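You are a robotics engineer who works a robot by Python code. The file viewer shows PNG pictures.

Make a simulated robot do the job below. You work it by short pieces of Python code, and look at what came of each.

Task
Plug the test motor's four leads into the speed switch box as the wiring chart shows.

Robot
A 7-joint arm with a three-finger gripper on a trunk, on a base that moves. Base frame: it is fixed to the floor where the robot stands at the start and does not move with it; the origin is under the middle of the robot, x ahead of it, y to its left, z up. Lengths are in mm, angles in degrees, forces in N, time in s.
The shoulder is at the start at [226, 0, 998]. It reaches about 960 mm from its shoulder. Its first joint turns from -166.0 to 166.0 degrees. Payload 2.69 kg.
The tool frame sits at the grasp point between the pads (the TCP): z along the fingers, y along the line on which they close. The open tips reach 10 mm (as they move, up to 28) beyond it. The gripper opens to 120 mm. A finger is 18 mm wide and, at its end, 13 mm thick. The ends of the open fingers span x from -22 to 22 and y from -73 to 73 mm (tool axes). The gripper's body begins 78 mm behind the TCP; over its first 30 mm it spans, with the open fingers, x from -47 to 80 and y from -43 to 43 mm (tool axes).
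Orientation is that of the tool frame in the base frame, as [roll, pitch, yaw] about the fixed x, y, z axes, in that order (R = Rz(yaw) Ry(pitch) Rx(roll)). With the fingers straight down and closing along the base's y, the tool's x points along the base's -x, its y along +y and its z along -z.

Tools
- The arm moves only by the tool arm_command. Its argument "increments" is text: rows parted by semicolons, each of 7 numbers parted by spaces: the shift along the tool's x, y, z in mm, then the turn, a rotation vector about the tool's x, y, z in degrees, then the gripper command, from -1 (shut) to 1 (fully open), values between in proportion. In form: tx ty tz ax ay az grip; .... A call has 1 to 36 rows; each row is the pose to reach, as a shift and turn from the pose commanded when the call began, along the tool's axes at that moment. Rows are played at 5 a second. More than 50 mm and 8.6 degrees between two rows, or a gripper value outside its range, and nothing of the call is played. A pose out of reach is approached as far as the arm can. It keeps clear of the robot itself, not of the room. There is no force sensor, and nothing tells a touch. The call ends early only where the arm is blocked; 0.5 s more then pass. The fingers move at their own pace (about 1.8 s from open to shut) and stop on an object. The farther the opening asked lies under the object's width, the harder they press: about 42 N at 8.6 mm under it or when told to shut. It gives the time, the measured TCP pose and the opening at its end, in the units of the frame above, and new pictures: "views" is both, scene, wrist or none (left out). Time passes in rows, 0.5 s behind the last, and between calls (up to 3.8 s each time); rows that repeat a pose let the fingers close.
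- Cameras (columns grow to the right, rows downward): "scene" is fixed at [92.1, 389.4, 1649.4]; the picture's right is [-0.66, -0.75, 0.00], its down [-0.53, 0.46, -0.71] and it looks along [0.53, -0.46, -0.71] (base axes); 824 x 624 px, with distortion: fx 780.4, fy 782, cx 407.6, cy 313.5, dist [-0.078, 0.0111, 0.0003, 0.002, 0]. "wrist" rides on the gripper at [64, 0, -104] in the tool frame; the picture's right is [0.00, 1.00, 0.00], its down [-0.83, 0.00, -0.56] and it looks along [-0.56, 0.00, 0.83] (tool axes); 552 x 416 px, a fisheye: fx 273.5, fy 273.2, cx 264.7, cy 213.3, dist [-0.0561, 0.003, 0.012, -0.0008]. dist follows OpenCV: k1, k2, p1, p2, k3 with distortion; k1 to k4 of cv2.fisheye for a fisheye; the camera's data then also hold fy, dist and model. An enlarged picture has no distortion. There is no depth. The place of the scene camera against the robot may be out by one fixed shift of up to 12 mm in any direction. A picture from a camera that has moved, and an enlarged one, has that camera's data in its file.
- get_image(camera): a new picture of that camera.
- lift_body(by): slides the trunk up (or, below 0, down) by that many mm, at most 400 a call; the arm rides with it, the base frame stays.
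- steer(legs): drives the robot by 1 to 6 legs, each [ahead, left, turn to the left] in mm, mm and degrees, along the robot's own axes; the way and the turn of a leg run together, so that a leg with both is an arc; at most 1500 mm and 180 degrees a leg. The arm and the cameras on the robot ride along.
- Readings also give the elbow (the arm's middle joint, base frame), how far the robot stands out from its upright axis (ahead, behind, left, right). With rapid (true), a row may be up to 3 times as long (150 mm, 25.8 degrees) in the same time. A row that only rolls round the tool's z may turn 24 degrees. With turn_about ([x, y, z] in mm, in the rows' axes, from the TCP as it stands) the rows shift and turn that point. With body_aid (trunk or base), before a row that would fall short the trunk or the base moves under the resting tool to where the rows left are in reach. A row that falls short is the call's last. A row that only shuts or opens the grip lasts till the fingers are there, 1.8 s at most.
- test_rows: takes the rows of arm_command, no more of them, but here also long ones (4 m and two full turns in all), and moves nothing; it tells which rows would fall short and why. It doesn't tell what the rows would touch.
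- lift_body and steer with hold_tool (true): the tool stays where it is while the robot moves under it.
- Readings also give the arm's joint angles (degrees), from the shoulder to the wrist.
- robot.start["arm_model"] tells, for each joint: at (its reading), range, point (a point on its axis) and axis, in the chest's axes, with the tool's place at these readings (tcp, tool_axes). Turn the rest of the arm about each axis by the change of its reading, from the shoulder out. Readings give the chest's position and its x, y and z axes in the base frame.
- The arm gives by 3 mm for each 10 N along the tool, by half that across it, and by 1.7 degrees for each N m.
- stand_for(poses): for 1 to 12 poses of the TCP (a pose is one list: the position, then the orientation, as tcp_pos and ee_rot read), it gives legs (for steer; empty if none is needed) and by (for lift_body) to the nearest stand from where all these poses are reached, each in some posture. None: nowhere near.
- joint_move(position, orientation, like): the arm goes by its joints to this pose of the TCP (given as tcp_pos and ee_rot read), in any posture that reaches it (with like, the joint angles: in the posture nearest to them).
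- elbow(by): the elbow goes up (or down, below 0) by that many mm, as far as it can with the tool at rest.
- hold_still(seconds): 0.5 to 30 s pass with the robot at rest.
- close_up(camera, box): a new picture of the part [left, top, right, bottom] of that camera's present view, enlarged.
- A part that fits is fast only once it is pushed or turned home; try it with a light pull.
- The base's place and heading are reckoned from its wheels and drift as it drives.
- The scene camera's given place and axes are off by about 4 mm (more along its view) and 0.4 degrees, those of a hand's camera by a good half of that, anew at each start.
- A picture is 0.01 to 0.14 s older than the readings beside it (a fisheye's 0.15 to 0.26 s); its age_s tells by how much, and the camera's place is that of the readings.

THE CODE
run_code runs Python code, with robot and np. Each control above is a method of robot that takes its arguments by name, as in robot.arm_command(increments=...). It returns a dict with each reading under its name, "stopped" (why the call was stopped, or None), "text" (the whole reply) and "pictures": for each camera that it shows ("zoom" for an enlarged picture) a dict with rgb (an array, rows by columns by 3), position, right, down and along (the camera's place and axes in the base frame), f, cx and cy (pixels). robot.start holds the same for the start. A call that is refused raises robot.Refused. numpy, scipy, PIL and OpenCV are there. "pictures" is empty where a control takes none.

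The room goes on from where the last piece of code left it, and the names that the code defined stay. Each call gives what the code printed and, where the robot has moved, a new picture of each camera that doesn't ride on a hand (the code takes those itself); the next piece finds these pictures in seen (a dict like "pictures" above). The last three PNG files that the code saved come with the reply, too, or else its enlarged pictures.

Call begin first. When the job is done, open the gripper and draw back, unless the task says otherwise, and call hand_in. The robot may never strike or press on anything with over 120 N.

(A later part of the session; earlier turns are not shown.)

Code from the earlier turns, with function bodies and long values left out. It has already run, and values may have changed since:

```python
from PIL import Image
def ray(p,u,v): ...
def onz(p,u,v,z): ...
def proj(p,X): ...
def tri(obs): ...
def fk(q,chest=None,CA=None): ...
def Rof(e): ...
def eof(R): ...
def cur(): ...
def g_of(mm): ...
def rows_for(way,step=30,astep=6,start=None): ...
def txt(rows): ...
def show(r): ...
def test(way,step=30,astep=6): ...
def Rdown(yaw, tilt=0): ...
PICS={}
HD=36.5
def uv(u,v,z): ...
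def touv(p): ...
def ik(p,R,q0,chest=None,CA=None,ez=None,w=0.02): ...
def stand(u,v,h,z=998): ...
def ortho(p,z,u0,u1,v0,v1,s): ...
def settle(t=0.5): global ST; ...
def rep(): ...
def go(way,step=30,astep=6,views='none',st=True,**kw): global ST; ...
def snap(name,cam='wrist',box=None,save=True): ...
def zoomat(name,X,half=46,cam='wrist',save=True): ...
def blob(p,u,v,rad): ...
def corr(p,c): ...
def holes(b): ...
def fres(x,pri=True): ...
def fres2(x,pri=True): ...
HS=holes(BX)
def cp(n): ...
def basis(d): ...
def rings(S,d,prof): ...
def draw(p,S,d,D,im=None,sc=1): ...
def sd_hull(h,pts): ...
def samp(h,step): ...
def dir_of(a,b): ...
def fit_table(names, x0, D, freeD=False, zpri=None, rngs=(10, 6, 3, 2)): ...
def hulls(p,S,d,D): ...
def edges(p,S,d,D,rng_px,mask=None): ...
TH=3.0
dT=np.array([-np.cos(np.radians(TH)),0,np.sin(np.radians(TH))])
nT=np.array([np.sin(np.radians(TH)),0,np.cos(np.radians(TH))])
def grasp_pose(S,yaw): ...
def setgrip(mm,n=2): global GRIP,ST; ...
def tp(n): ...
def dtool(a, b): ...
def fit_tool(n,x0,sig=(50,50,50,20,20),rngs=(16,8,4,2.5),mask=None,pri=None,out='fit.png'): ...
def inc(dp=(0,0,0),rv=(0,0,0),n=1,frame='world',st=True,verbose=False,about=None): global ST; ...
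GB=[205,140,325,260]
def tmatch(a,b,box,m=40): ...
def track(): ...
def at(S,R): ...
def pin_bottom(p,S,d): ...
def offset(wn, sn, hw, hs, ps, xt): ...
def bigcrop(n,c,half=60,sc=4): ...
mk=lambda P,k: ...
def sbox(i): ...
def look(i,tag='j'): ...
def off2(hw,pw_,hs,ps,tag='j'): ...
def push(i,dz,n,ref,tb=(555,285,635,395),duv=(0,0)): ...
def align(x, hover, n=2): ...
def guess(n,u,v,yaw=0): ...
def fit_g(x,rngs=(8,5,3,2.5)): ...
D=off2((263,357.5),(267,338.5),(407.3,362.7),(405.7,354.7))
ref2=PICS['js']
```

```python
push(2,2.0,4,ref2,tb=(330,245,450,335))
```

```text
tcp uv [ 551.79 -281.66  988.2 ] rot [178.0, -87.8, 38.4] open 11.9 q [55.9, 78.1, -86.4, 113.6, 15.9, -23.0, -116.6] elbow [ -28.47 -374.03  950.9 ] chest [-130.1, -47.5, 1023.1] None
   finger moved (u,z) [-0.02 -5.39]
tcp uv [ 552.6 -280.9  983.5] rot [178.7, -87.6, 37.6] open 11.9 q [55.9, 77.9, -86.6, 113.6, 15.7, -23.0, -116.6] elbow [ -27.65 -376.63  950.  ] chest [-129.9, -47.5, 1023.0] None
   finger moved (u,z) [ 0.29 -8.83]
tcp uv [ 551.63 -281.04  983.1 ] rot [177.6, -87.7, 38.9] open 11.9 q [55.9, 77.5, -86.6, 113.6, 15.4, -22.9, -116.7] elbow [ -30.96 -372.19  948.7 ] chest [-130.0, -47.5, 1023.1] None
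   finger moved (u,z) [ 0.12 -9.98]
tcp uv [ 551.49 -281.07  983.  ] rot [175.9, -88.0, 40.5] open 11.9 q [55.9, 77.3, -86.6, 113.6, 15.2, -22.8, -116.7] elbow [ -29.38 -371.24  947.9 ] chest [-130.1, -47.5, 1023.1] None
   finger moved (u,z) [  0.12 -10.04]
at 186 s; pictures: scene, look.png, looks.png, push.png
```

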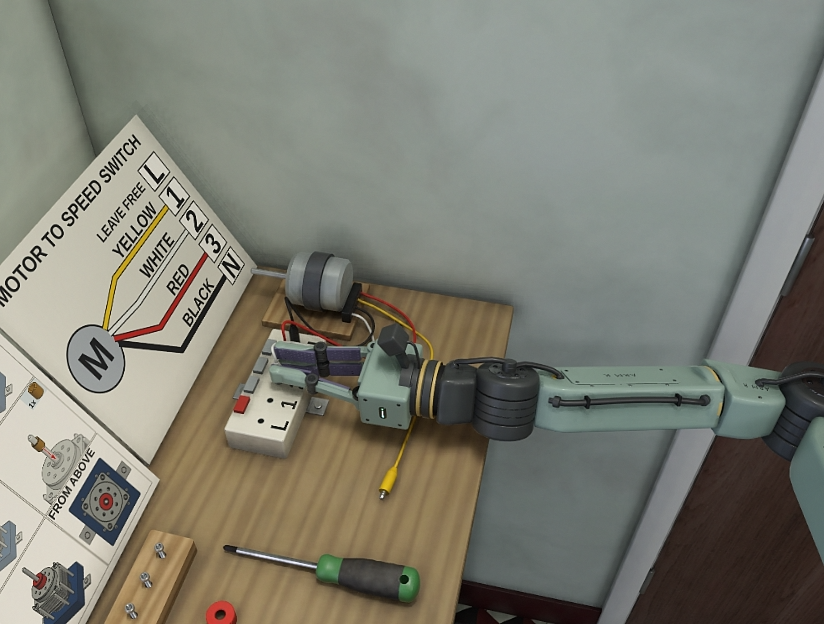

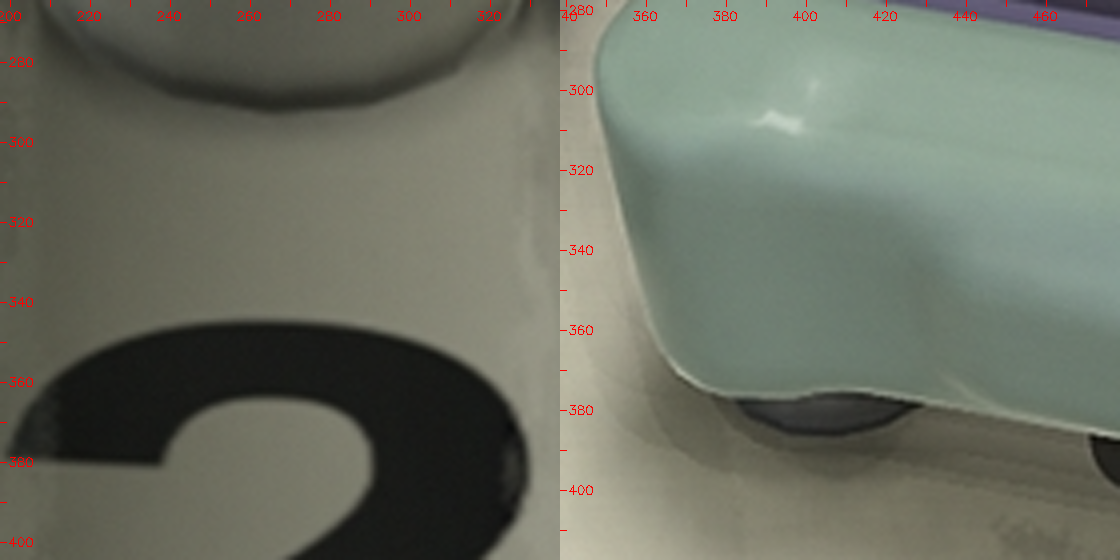

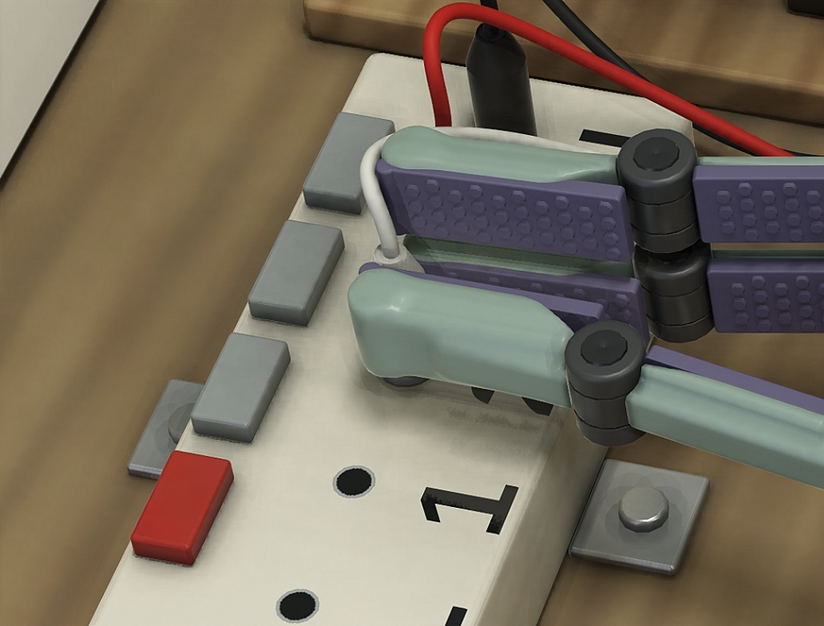

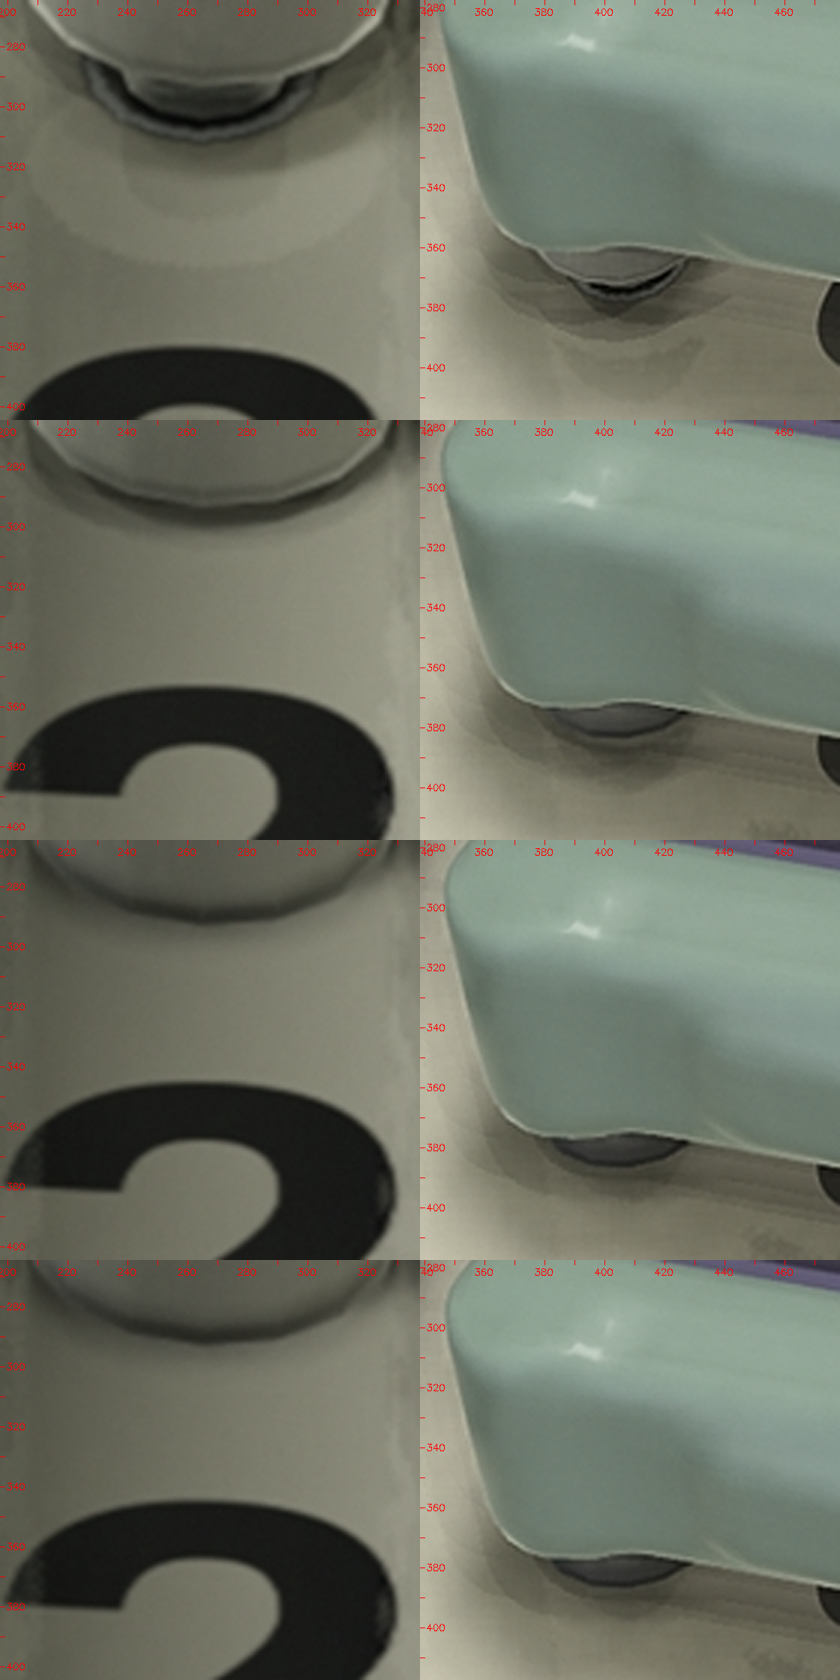

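```python
refH=PICS['js'];refHw=PICS['jw']
push(2,-3.0,2,refH,tb=(330,280,450,365))
push(2,-1.1,1,refH,tb=(330,280,450,365))
print(tmatch(refHw['rgb'],PICS['jw']['rgb'],(215,335,320,420)))
inc(dp=[0,0,-1.3],verbose=True)
setgrip(17,3)
inc(dp=[-20,0.5,2],n=5,verbose=True)
snap('r1');snap('r1s',cam='scene',box=[230,270,430,420])
```

```text
tcp uv [ 551.65 -281.18  983.2 ] rot [-179.8, -87.6, 36.4] open 11.9 q [55.9, 77.9, -86.7, 113.5, 15.7, -22.8, -116.5] elbow [ -30.64 -375.29  949.3 ] chest [-129.8, -47.3, 1023.0] None
   finger moved (u,z) [0.1  0.23]
tcp uv [ 551.87 -281.22  983.3 ] rot [-178.3, -87.3, 34.7] open 11.9 q [55.9, 78.4, -86.8, 113.5, 16.2, -22.8, -116.4] elbow [ -29.98 -374.4   952.7 ] chest [-129.6, -47.3, 1023.0] None
   finger moved (u,z) [0.19 0.25]
tcp uv [ 551.95 -281.28  983.4 ] rot [-178.0, -87.2, 34.6] open 11.9 q [55.9, 78.7, -86.9, 113.6, 16.4, -22.9, -116.4] elbow [ -29.7  -374.36  953.9 ] chest [-128.9, -46.9, 1023.7] None
   finger moved (u,z) [0.32 0.35]
[-0.01  2.11]
tcp uv [ 551.87 -281.22  983.3 ] rot [-178.8, -87.3, 35.1] open 11.9 q [55.9, 78.5, -86.8, 113.6, 16.2, -22.9, -116.4] elbow [ -31.38 -377.47  955.5 ] chest [-129.1, -47.0, 1023.8] None
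tcp uv [ 552.74 -279.88  985.1 ] rot [178.8, -86.7, 37.7] open 17.0 q [55.8, 79.1, -87.0, 113.5, 16.7, -23.0, -116.3] elbow [ -30.44 -375.18  957.9 ] chest [-128.9, -46.9, 1023.7] None
tcp uv [ 532.63 -281.67  986.1 ] rot [179.2, -86.8, 37.3] open 17.0 q [59.0, 79.5, -87.5, 116.8, 17.0, -23.2, -116.0] elbow [ -48.48 -378.38  959.4 ] chest [-128.9, -46.9, 1023.7] None
at 193 s; pictures: scene, push.png, r1.png, r1s.png
```

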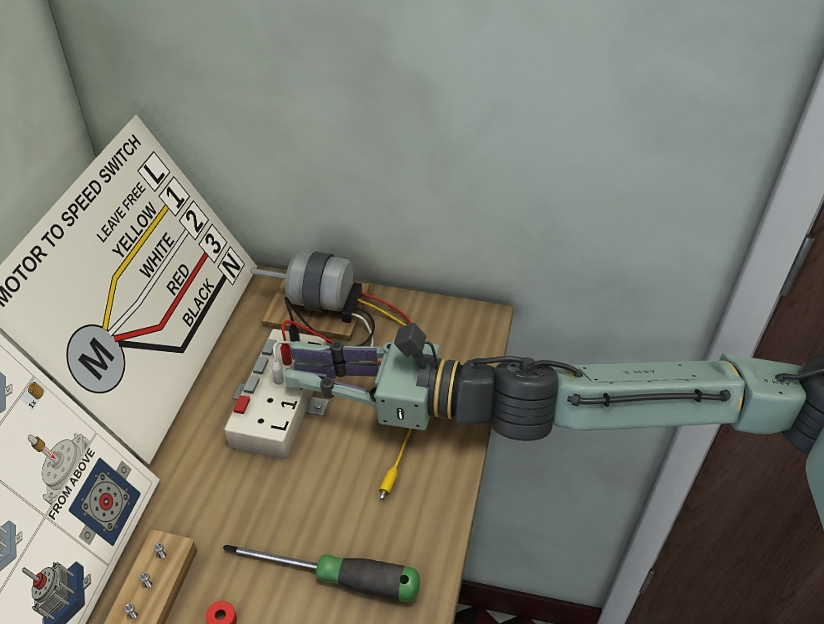

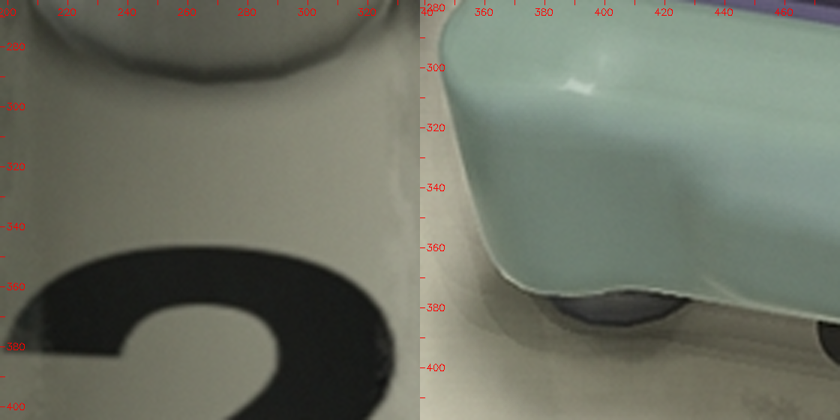

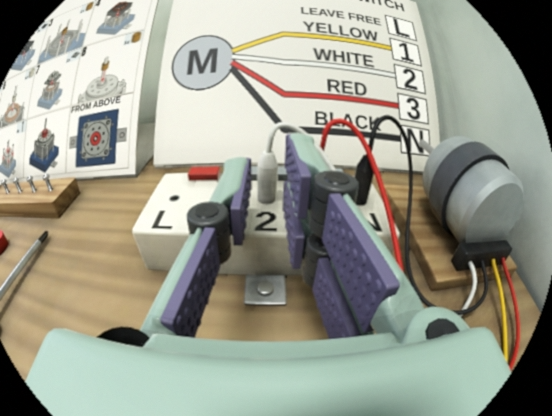

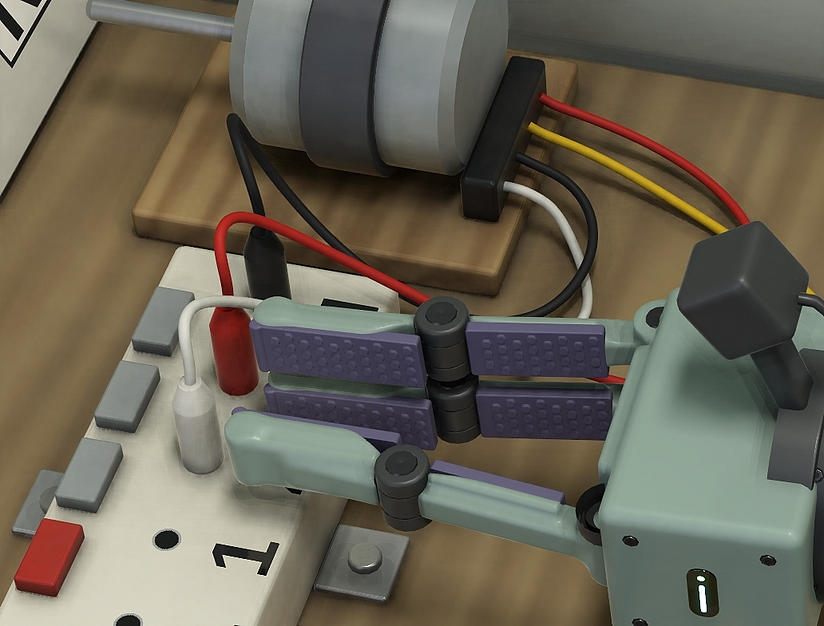

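```python
P,R=cur()
go([(P+uv(-8,14,10),R),(P+uv(-18,25,45),R),(uv(460,-220,1040),Rdown(HD+135,-45))],step=20,astep=6)
GRIP=g_of(22)
go([(uv(425,-207,1000),Rdown(HD+82.5,TH))],step=25,astep=6)
snap('e1',save=False);snap('e1z',box=[205,90,325,210]);snap('e1s',cam='scene',box=[230,250,530,510])
```

```text
tcp uv [ 460.46 -218.81 1038.9 ] rot [-179.7, -45.3, -8.8] open 17.0 q [38.4, 109.9, -73.5, 116.2, 69.9, -94.0, -92.9] elbow [  72.28 -334.88 1158.8 ] chest [-130.3, -46.2, 1026.1] None
tcp uv [ 426.02 -208.87 1000.8 ] rot [179.9, 3.2, -60.9] open 21.7 q [34.0, 105.5, -73.8, 90.0, 109.0, -104.1, -57.5] elbow [  93.78 -331.88 1129.7 ] chest [-130.0, -47.3, 1023.5] None
at 200 s; pictures: scene, e1z.png, e1s.png
```

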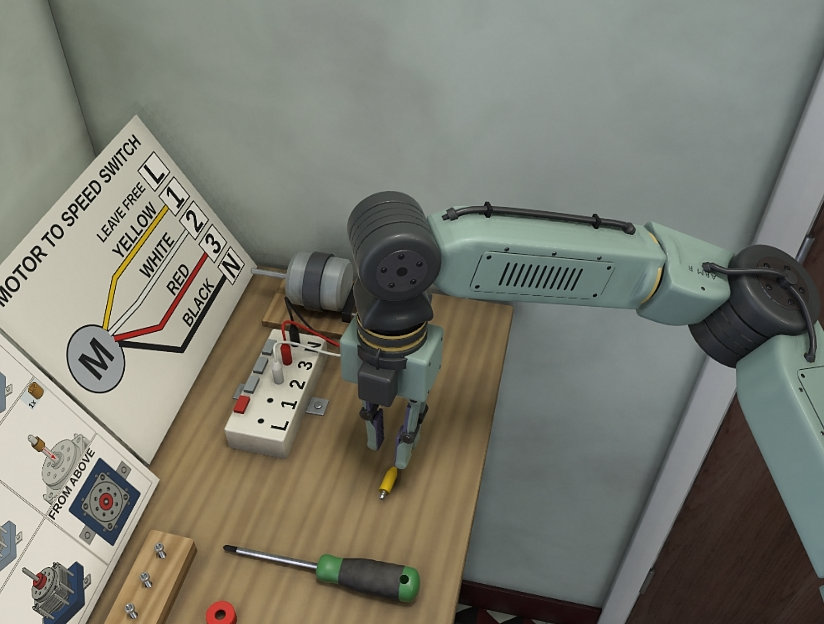

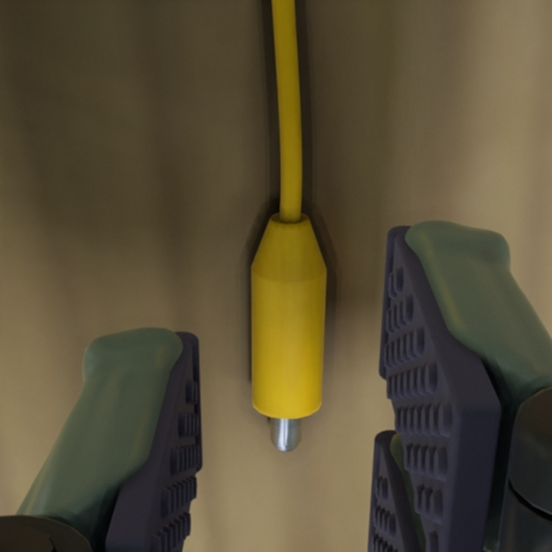

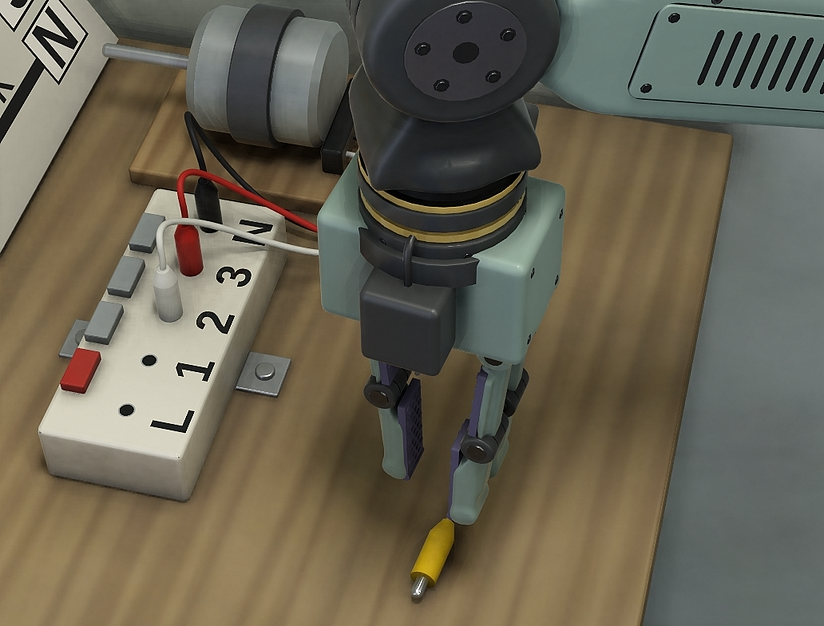

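```python
x=fit_tool('e1z',guess('e1z',287,405),sig=(50,50,1.0,20,0.3),rngs=(10,6,4,2.5))
assert abs(x[:3]@nT-(cur()[0][2]-928.9))<3
x=align(x,14);x=fit_g(x,rngs=(14,8,4,2.5))
x=align(x,3,n=3);x=fit_g(x,rngs=(14,8,4,2.5))
x=align(x,0.4,n=2);x=fit_g(x,rngs=(14,8,4,2.5))
print(x,x[:3]@dT,x[:3]@nT)
snap('g1s',cam='scene',box=[320,410,460,520])
```

```text
e1z fit [-20.53   1.87  70.66  -0.27   3.  ] d,h 24.2 69.49 sd [0.19 0.04 0.39 0.14 0.3 ] n 150 med 0.22
move [ 2.6   0.46 35.1 ] [ 0.07  0.2  -0.63] shoulder [ 427.19 -184.38  931.39]
tcp uv [ 424.11 -207.09  966.7 ] rot [179.8, 3.1, -60.5] open 21.7 q [35.0, 103.4, -76.1, 93.2, 107.3, -101.2, -57.3] elbow [  93.83 -338.38 1111.5 ] chest [-129.0, -48.5, 1021.4] None
g2 fit [-22.13   0.47  37.95  -0.86   2.95] d,h 24.08 36.74 sd [0.13 0.03 0.21 0.12 0.29] n 180 med 0.5
g2 fit [-21.36   0.47  36.64  -0.84   3.04] d,h 23.25 35.47 sd [0.15 0.03 0.24 0.1  0.29] n 183 med 0.16
h by reading 37.8
move [ 1.72 -0.67 13.3 ] [ 0.2   0.1  -0.07] shoulder [ 426.44 -183.1   930.11]
tcp uv [ 425.56 -209.16  950.2 ] rot [179.8, 3.1, -60.5] open 21.7 q [35.2, 102.1, -76.9, 94.1, 106.0, -100.4, -57.2] elbow [  92.75 -342.19 1104.1 ] chest [-129.0, -48.5, 1021.4] None
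g2 fit [-23.48   1.16  22.62  -0.96   3.1 ] d,h 24.63 21.36 sd [0.12 0.03 0.17 0.09 0.28] n 192 med 0.24
g2 fit [-23.51   1.16  22.68  -0.95   3.16] d,h 24.66 21.42 sd [0.14 0.03 0.21 0.1  0.28] n 192 med 0.25
h by reading 21.3
move [0.48 0.05 0.67] [0.2  0.1  0.04] shoulder [ 427.33 -184.54  928.89]
tcp uv [ 423.72 -209.29  949.5 ] rot [-180.0, 2.6, -60.4] open 21.7 q [35.4, 102.2, -76.9, 94.6, 105.7, -100.3, -56.9] elbow [  92.5  -340.01 1103.3 ] chest [-129.0, -48.5, 1021.4] None
g2 fit [-23.49   0.18  22.32  -0.92   3.09] d,h 24.62 21.06 sd [0.12 0.03 0.17 0.1  0.28] n 192 med 0.21
g2 fit [-23.64   0.18  22.58  -0.9    3.12] d,h 24.79 21.31 sd [0.14 0.03 0.2  0.1  0.28] n 191 med 0.22
h by reading 20.6
[-23.39   0.18  22.21  -0.9    3.12] 24.521602689229447 20.953800165541033
at 204 s; pictures: scene, fit.png, g1s.png
```

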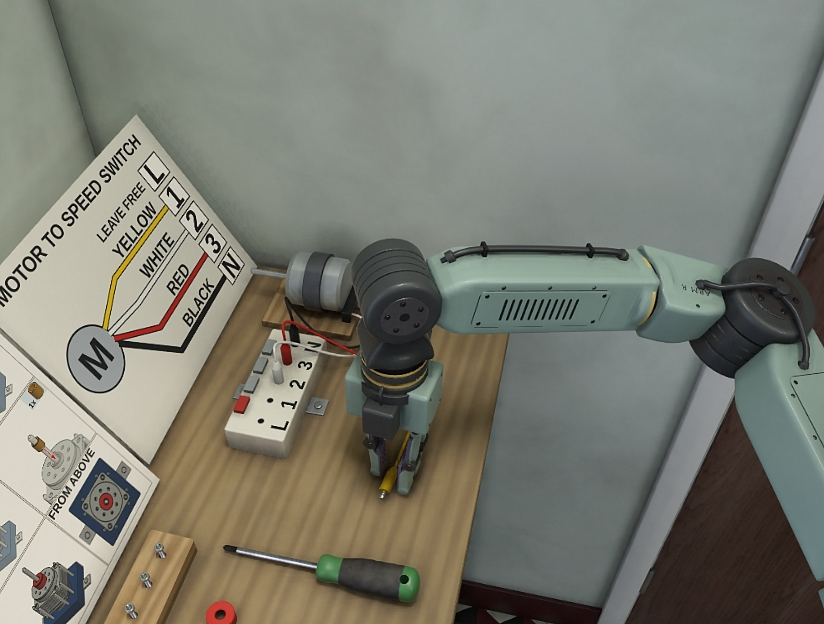

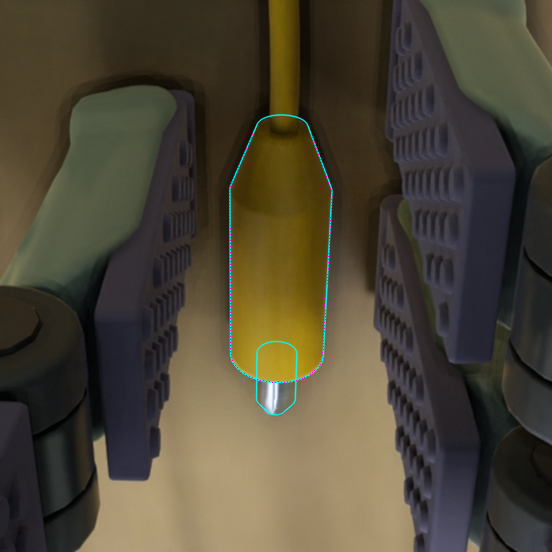

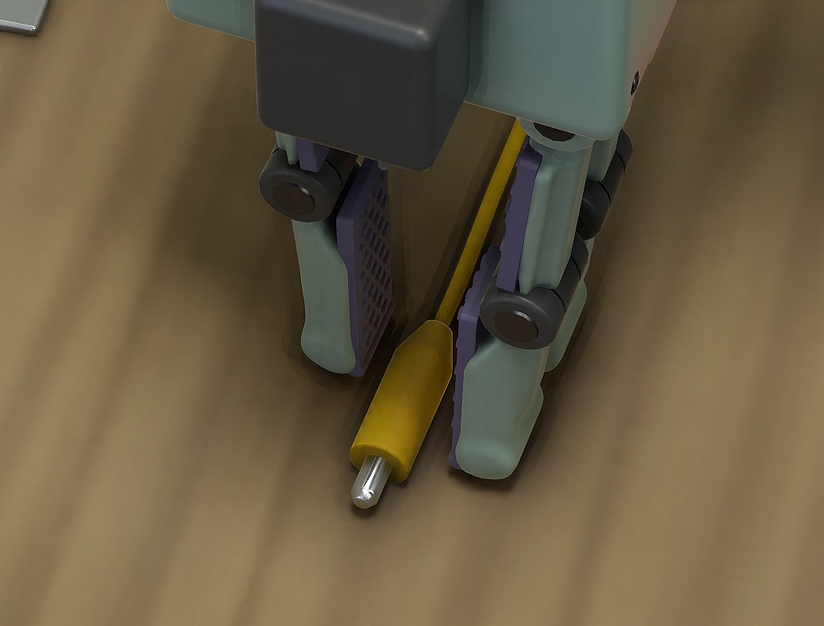

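```python
dd=np.array([0,-0.7,0])-0.9*dT
inc(dp=dd,frame='tool',verbose=True);x[:3]-=dd
x=fit_g(x);P,R=cur();tilt=np.degrees(np.arcsin((R@[-1,0,0])[2]));print('tilt',tilt)
assert 24.3<x[:3]@dT<26.6
setgrip(8,3);setgrip(None,3)
P,R=cur();go([(P+uv(0,-8,20),R)],step=12)
snap('h3',box=GB,save=False)
xt=fit_tool('h3',[x[0],1.2,x[2],-0.9,TH],sig=(50,50,0.4,5,0.3),rngs=(6,4,2.5),mask=mk)
SH=xt[:3].copy();xt[3]=-0.4;xt[4]=(tilt+3)/2;RI=Rdown(HD+180,xt[4]-90)
go([at((450,-210,965),Rdown(HD+105,-12)),at((490,-232,978),Rdown(HD+140,-45))],step=20,astep=5)
snap('h4')
```

```text
tcp uv [ 423.95 -210.83  950.6 ] rot [-180.0, 2.6, -60.4] open 21.7 q [35.3, 102.1, -77.1, 94.3, 105.6, -100.3, -57.1] elbow [  92.5  -340.01 1103.3 ] chest [-129.0, -48.5, 1021.4] None
g2 fit [-24.75   1.41  22.3   -0.98   2.9 ] d,h 25.88 20.97 sd [0.13 0.03 0.18 0.1  0.28] n 189 med 0.26
g2 fit [-24.38   1.43  21.73  -0.94   2.92] d,h 25.49 20.43 sd [0.15 0.03 0.2  0.1  0.28] n 191 med 0.19
h by reading 21.7
tilt 2.6
tcp uv [ 424.46 -208.96  950.4 ] rot [-179.8, 2.7, -60.4] open 11.9 q [35.6, 102.0, -76.9, 94.7, 105.5, -100.1, -57.0] elbow [  88.04 -340.82 1103.6 ] chest [-129.0, -48.5, 1021.4] None
tcp uv [ 424.46 -208.96  950.4 ] rot [-179.8, 2.7, -60.4] open 11.9 q [35.6, 102.0, -76.9, 94.7, 105.5, -100.1, -57.0] elbow [  88.04 -340.82 1103.6 ] chest [-129.0, -48.5, 1021.4] None
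tcp uv [ 422.66 -218.46  970.7 ] rot [-179.8, 2.7, -60.4] open 11.9 q [35.5, 103.1, -75.2, 92.4, 106.4, -102.2, -58.5] elbow [  90.57 -341.94 1109.7 ] chest [-129.0, -48.5, 1021.4] None
h3 fit [-24.59   1.4   22.11  -0.27   3.  ] d,h 25.72 20.79 sd [0.18 0.05 0.25 0.14 0.29] n 83 med 0.49
tcp uv [ 493.93 -232.26 1011.4 ] rot [-179.6, -45.0, -3.7] open 11.9 q [37.8, 108.1, -77.7, 112.6, 67.1, -86.3, -98.8] elbow [  76.33 -336.13 1143.9 ] chest [-129.2, -47.7, 1022.3] None
at 214 s; pictures: scene, fit.png, h4.png
```

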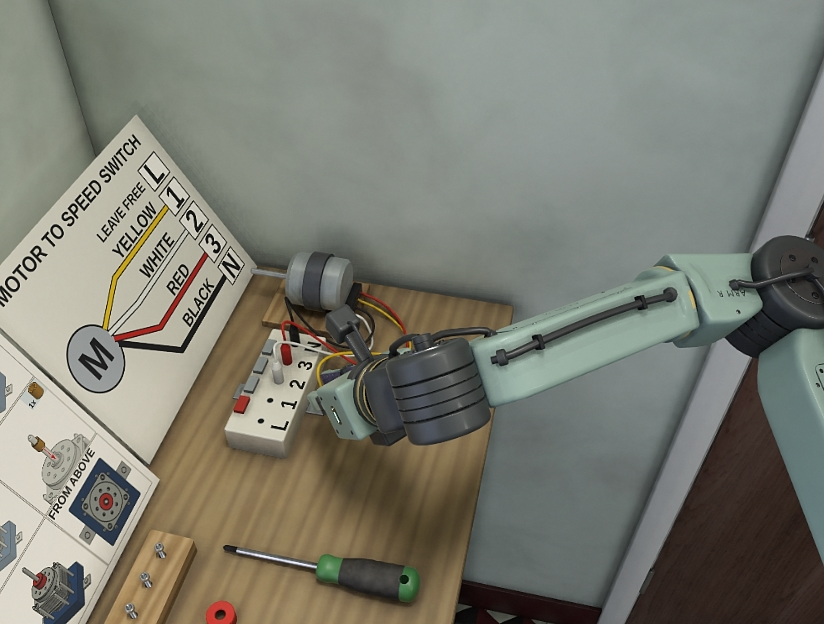

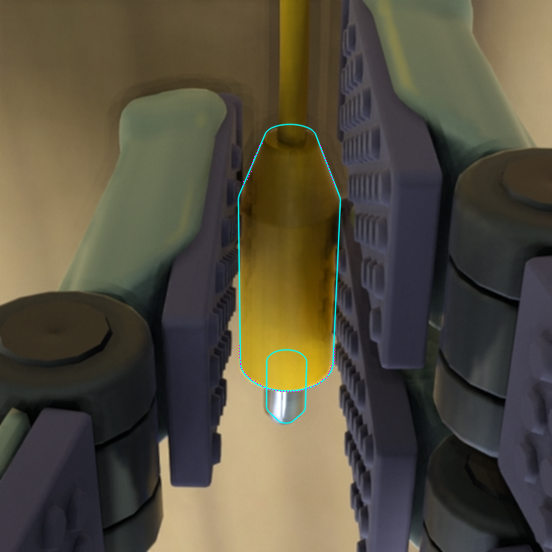

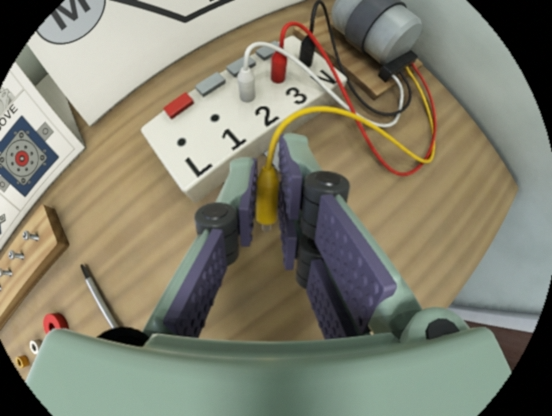

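```python
go([at((528,-245,980),Rdown(HD+165,-70)),at((560,-251,982),RI)],step=20,astep=5)
snap('i1');snap('i1z',box=GB,save=False);zoomat('i1s',HS[1]+[0,0,25],70,cam='scene')
Image.fromarray(np.hstack([np.pad(PICS['i1']['rgb'],((0,136),(0,0),(0,0))),PICS['i1z']['rgb']])).save('i1.png')
```

```text
tcp uv [ 539.43 -250.62 1007.7 ] rot [172.5, -86.8, 43.9] open 11.9 q [56.0, 81.9, -85.5, 119.5, 16.6, -28.8, -113.0] elbow [ -29.54 -378.34  973.5 ] chest [-129.2, -47.7, 1022.3] None
at 217 s; pictures: scene, i1s.png, i1.png
```

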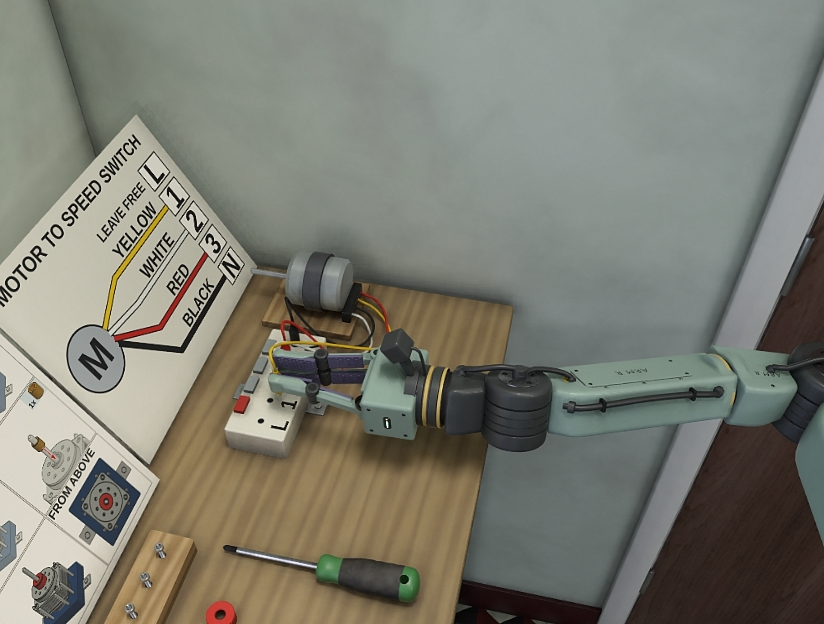

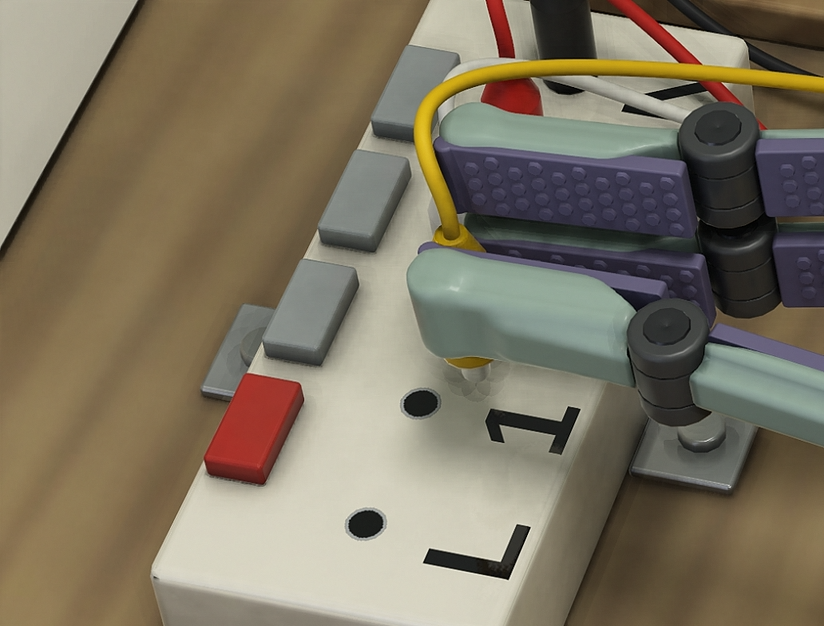

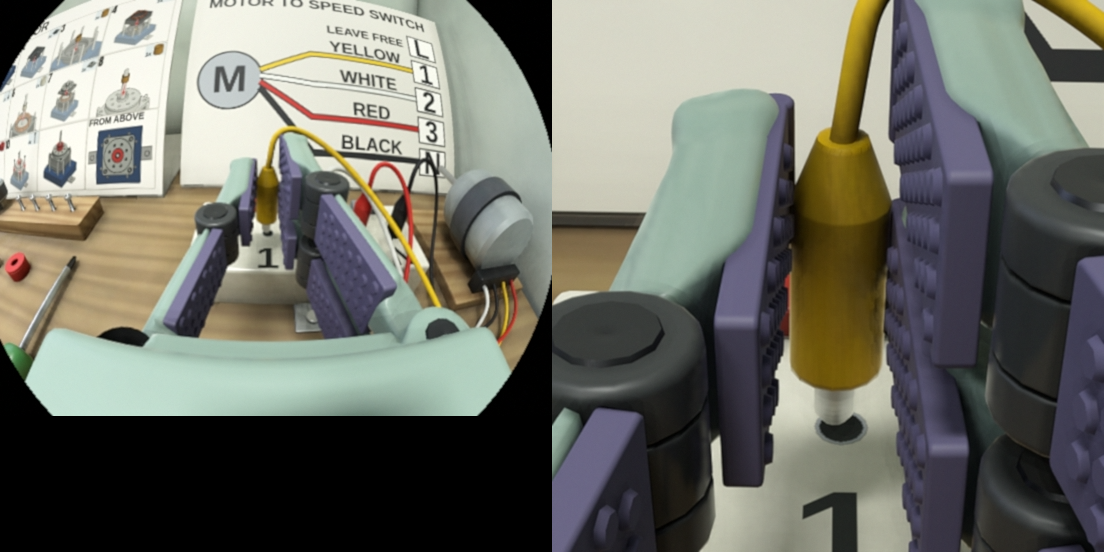

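```python
D=offset('i1z','i1s',np.array([289,427.5-2.5]),np.array([420.5,403]),np.array([475,383.]),xt)
inc(dp=np.array([-D[0],-D[1],0]),n=3,verbose=True)
inc(dp=np.array([0,0,4-D[2]]),n=3,verbose=True)
look(1)
```

```text
pin - hole (u,v,z) [-12.76   0.93  12.35] res [ 0.07 -0.1  -0.04 -0.1 ] axis [ -0.37  -0.02 -57.3 ]
tcp uv [ 551.13 -251.45 1009.  ] rot [172.4, -86.8, 44.1] open 11.9 q [54.1, 82.1, -85.4, 117.2, 16.5, -28.4, -112.9] elbow [ -18.85 -377.17  977.8 ] chest [-129.2, -47.7, 1022.3] None
tcp uv [ 552.02 -251.6   999.9 ] rot [172.4, -86.8, 44.0] open 11.9 q [54.2, 81.1, -85.9, 117.2, 15.4, -28.3, -113.0] elbow [ -20.26 -374.88  970.7 ] chest [-129.2, -47.7, 1022.3] None
at 220 s; pictures: scene, look.png, looks.png
```

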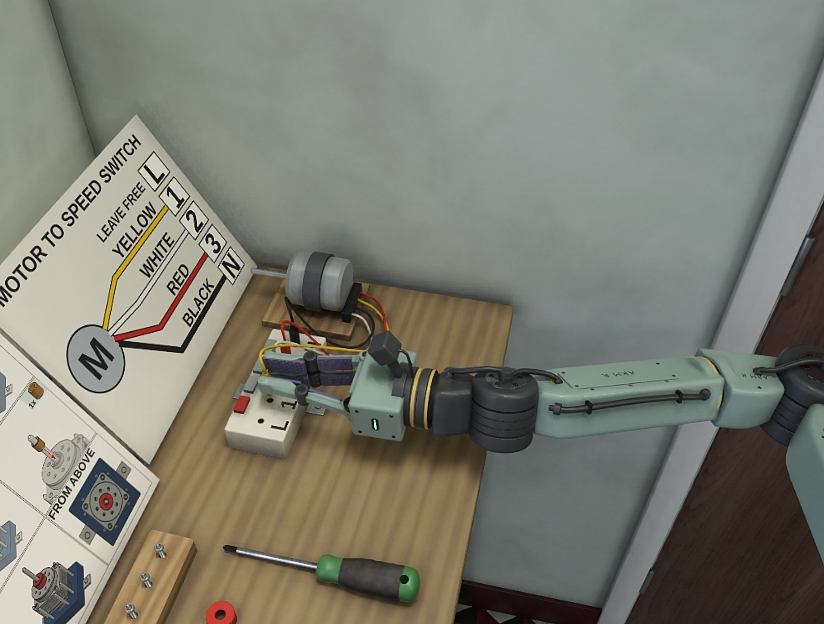

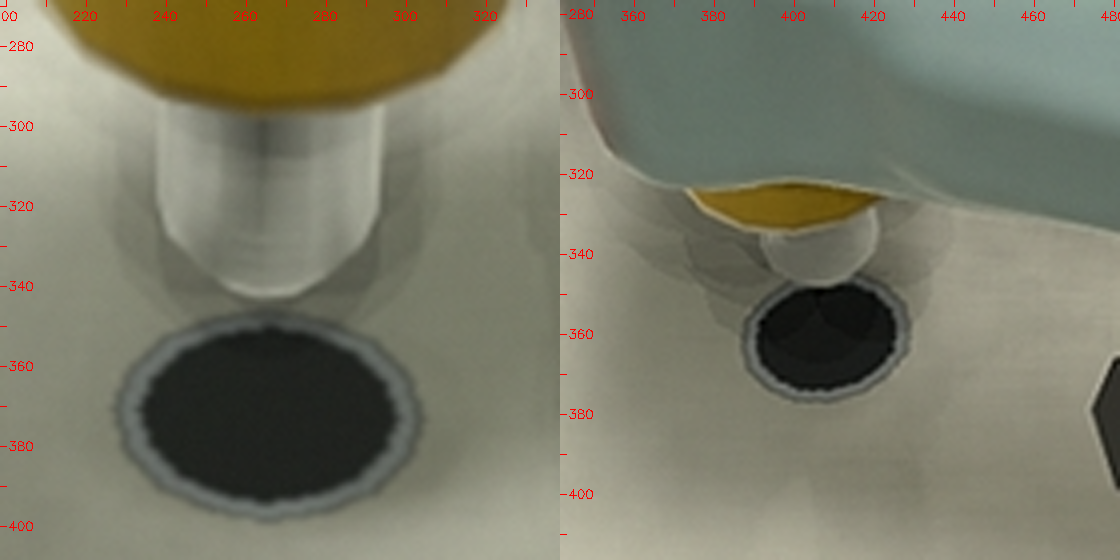

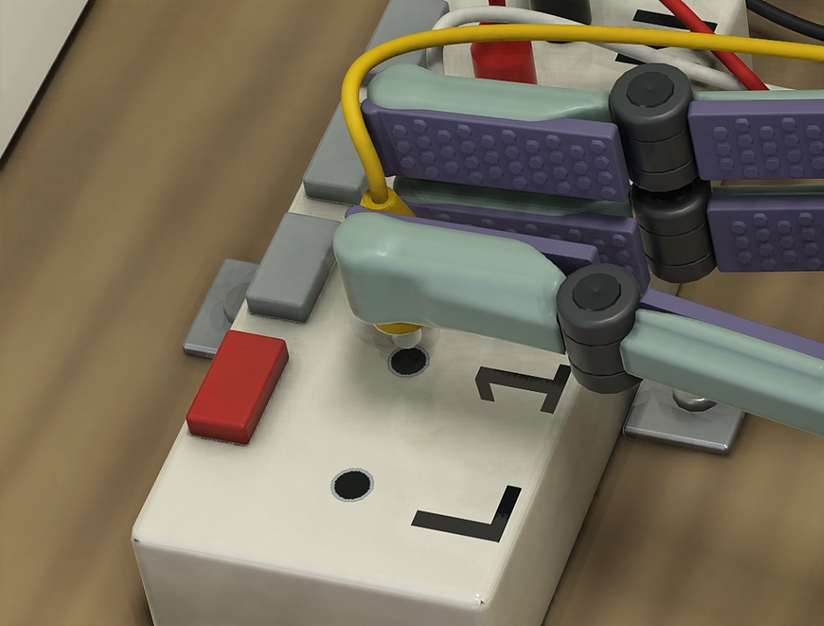

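```python
D=off2((265.8,372.3),(265.3,343),(408,361),(407.3,348.5))
inc(dp=np.array([-D[0],-D[1],-D[2]+0.7]),n=3,verbose=True)
look(1)
```

```text
pin - hole (u,v,z) [-0.42  0.07  5.35] res [-0.05  0.07  0.04  0.08] axis [ -0.37  -0.02 -57.3 ]
tcp uv [ 552.41 -251.4   995.  ] rot [172.4, -86.9, 43.9] open 11.9 q [54.1, 80.4, -86.2, 117.1, 14.8, -28.1, -113.1] elbow [ -17.68 -377.28  965.4 ] chest [-129.2, -47.7, 1022.3] None
at 226 s; pictures: scene, look.png, looks.png
```

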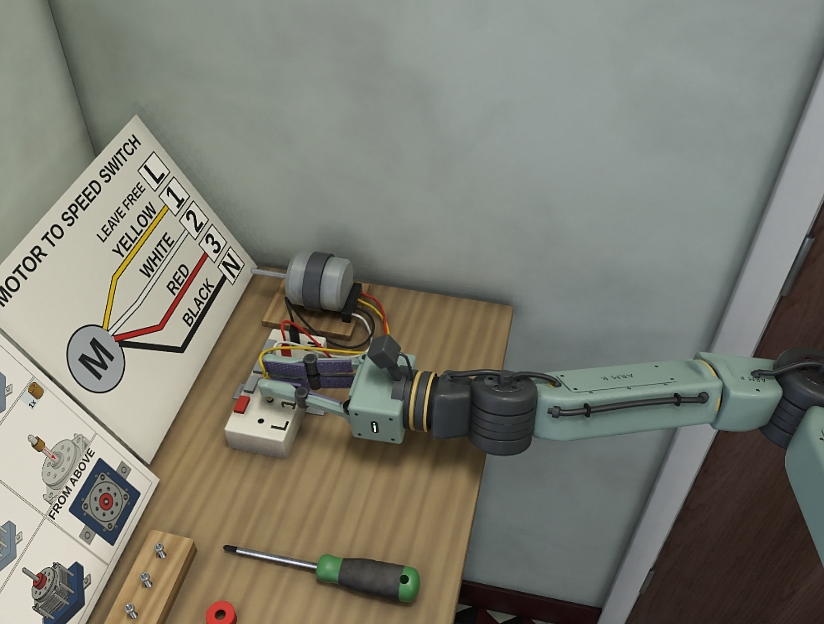

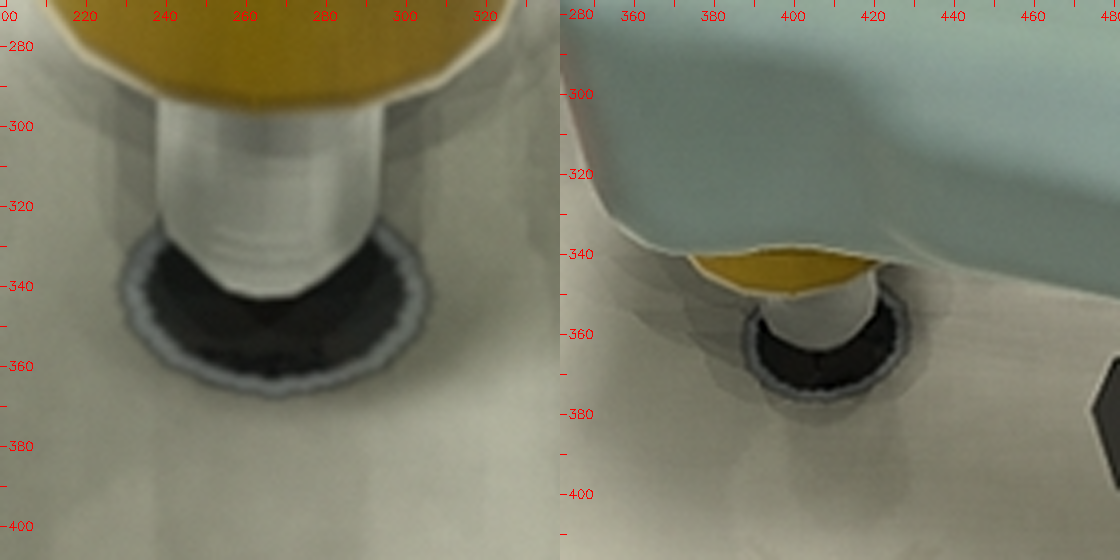

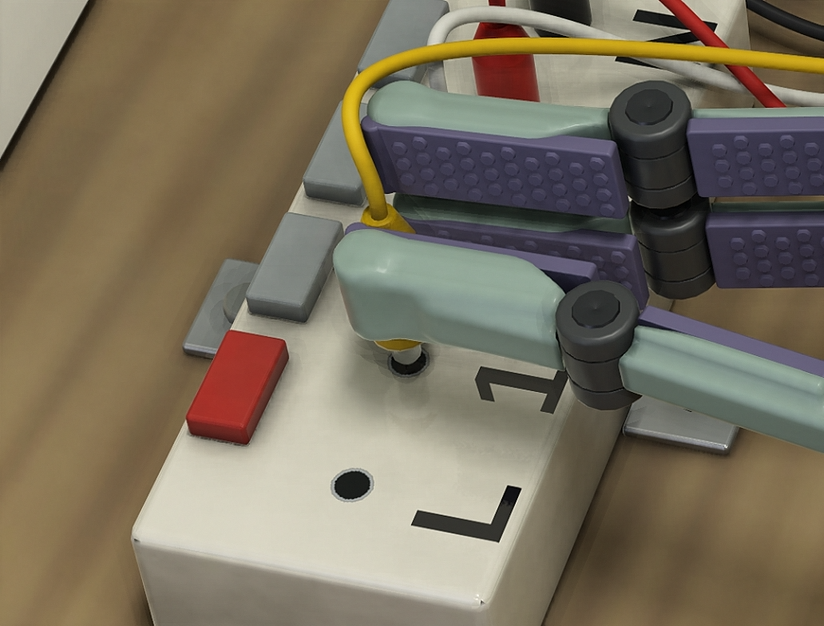

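```python
ref1=PICS['js']
push(1,2.2,4,ref1,tb=(325,245,445,335))
```

```text
tcp uv [ 552.82 -252.2   993.3 ] rot [171.2, -87.1, 45.2] open 11.9 q [54.2, 79.9, -86.4, 117.0, 14.2, -28.1, -113.2] elbow [ -20.6  -377.86  961.1 ] chest [-129.3, -47.8, 1022.3] None
   finger moved (u,z) [-0.04 -2.13]
tcp uv [ 552.92 -251.9   991.2 ] rot [170.5, -87.1, 46.0] open 11.9 q [54.2, 79.6, -86.5, 117.0, 13.8, -27.9, -113.2] elbow [ -18.13 -373.84  960.6 ] chest [-129.4, -47.8, 1022.3] None
   finger moved (u,z) [-0.13 -3.34]
tcp uv [ 552.97 -251.32  990.3 ] rot [167.8, -87.2, 48.5] open 11.9 q [54.2, 79.2, -86.5, 117.1, 13.4, -28.1, -113.3] elbow [ -18.76 -372.01  955.3 ] chest [-129.4, -47.9, 1022.3] None
   finger moved (u,z) [-0.1  -4.42]
tcp uv [ 553.83 -250.83  990.1 ] rot [169.9, -87.6, 46.4] open 11.9 q [54.2, 78.6, -86.5, 117.1, 12.9, -28.0, -113.2] elbow [ -22.12 -374.87  954.7 ] chest [-129.5, -47.9, 1022.4] None
   finger moved (u,z) [-0.31 -4.88]
at 234 s; pictures: scene, look.png, looks.png, push.png
```

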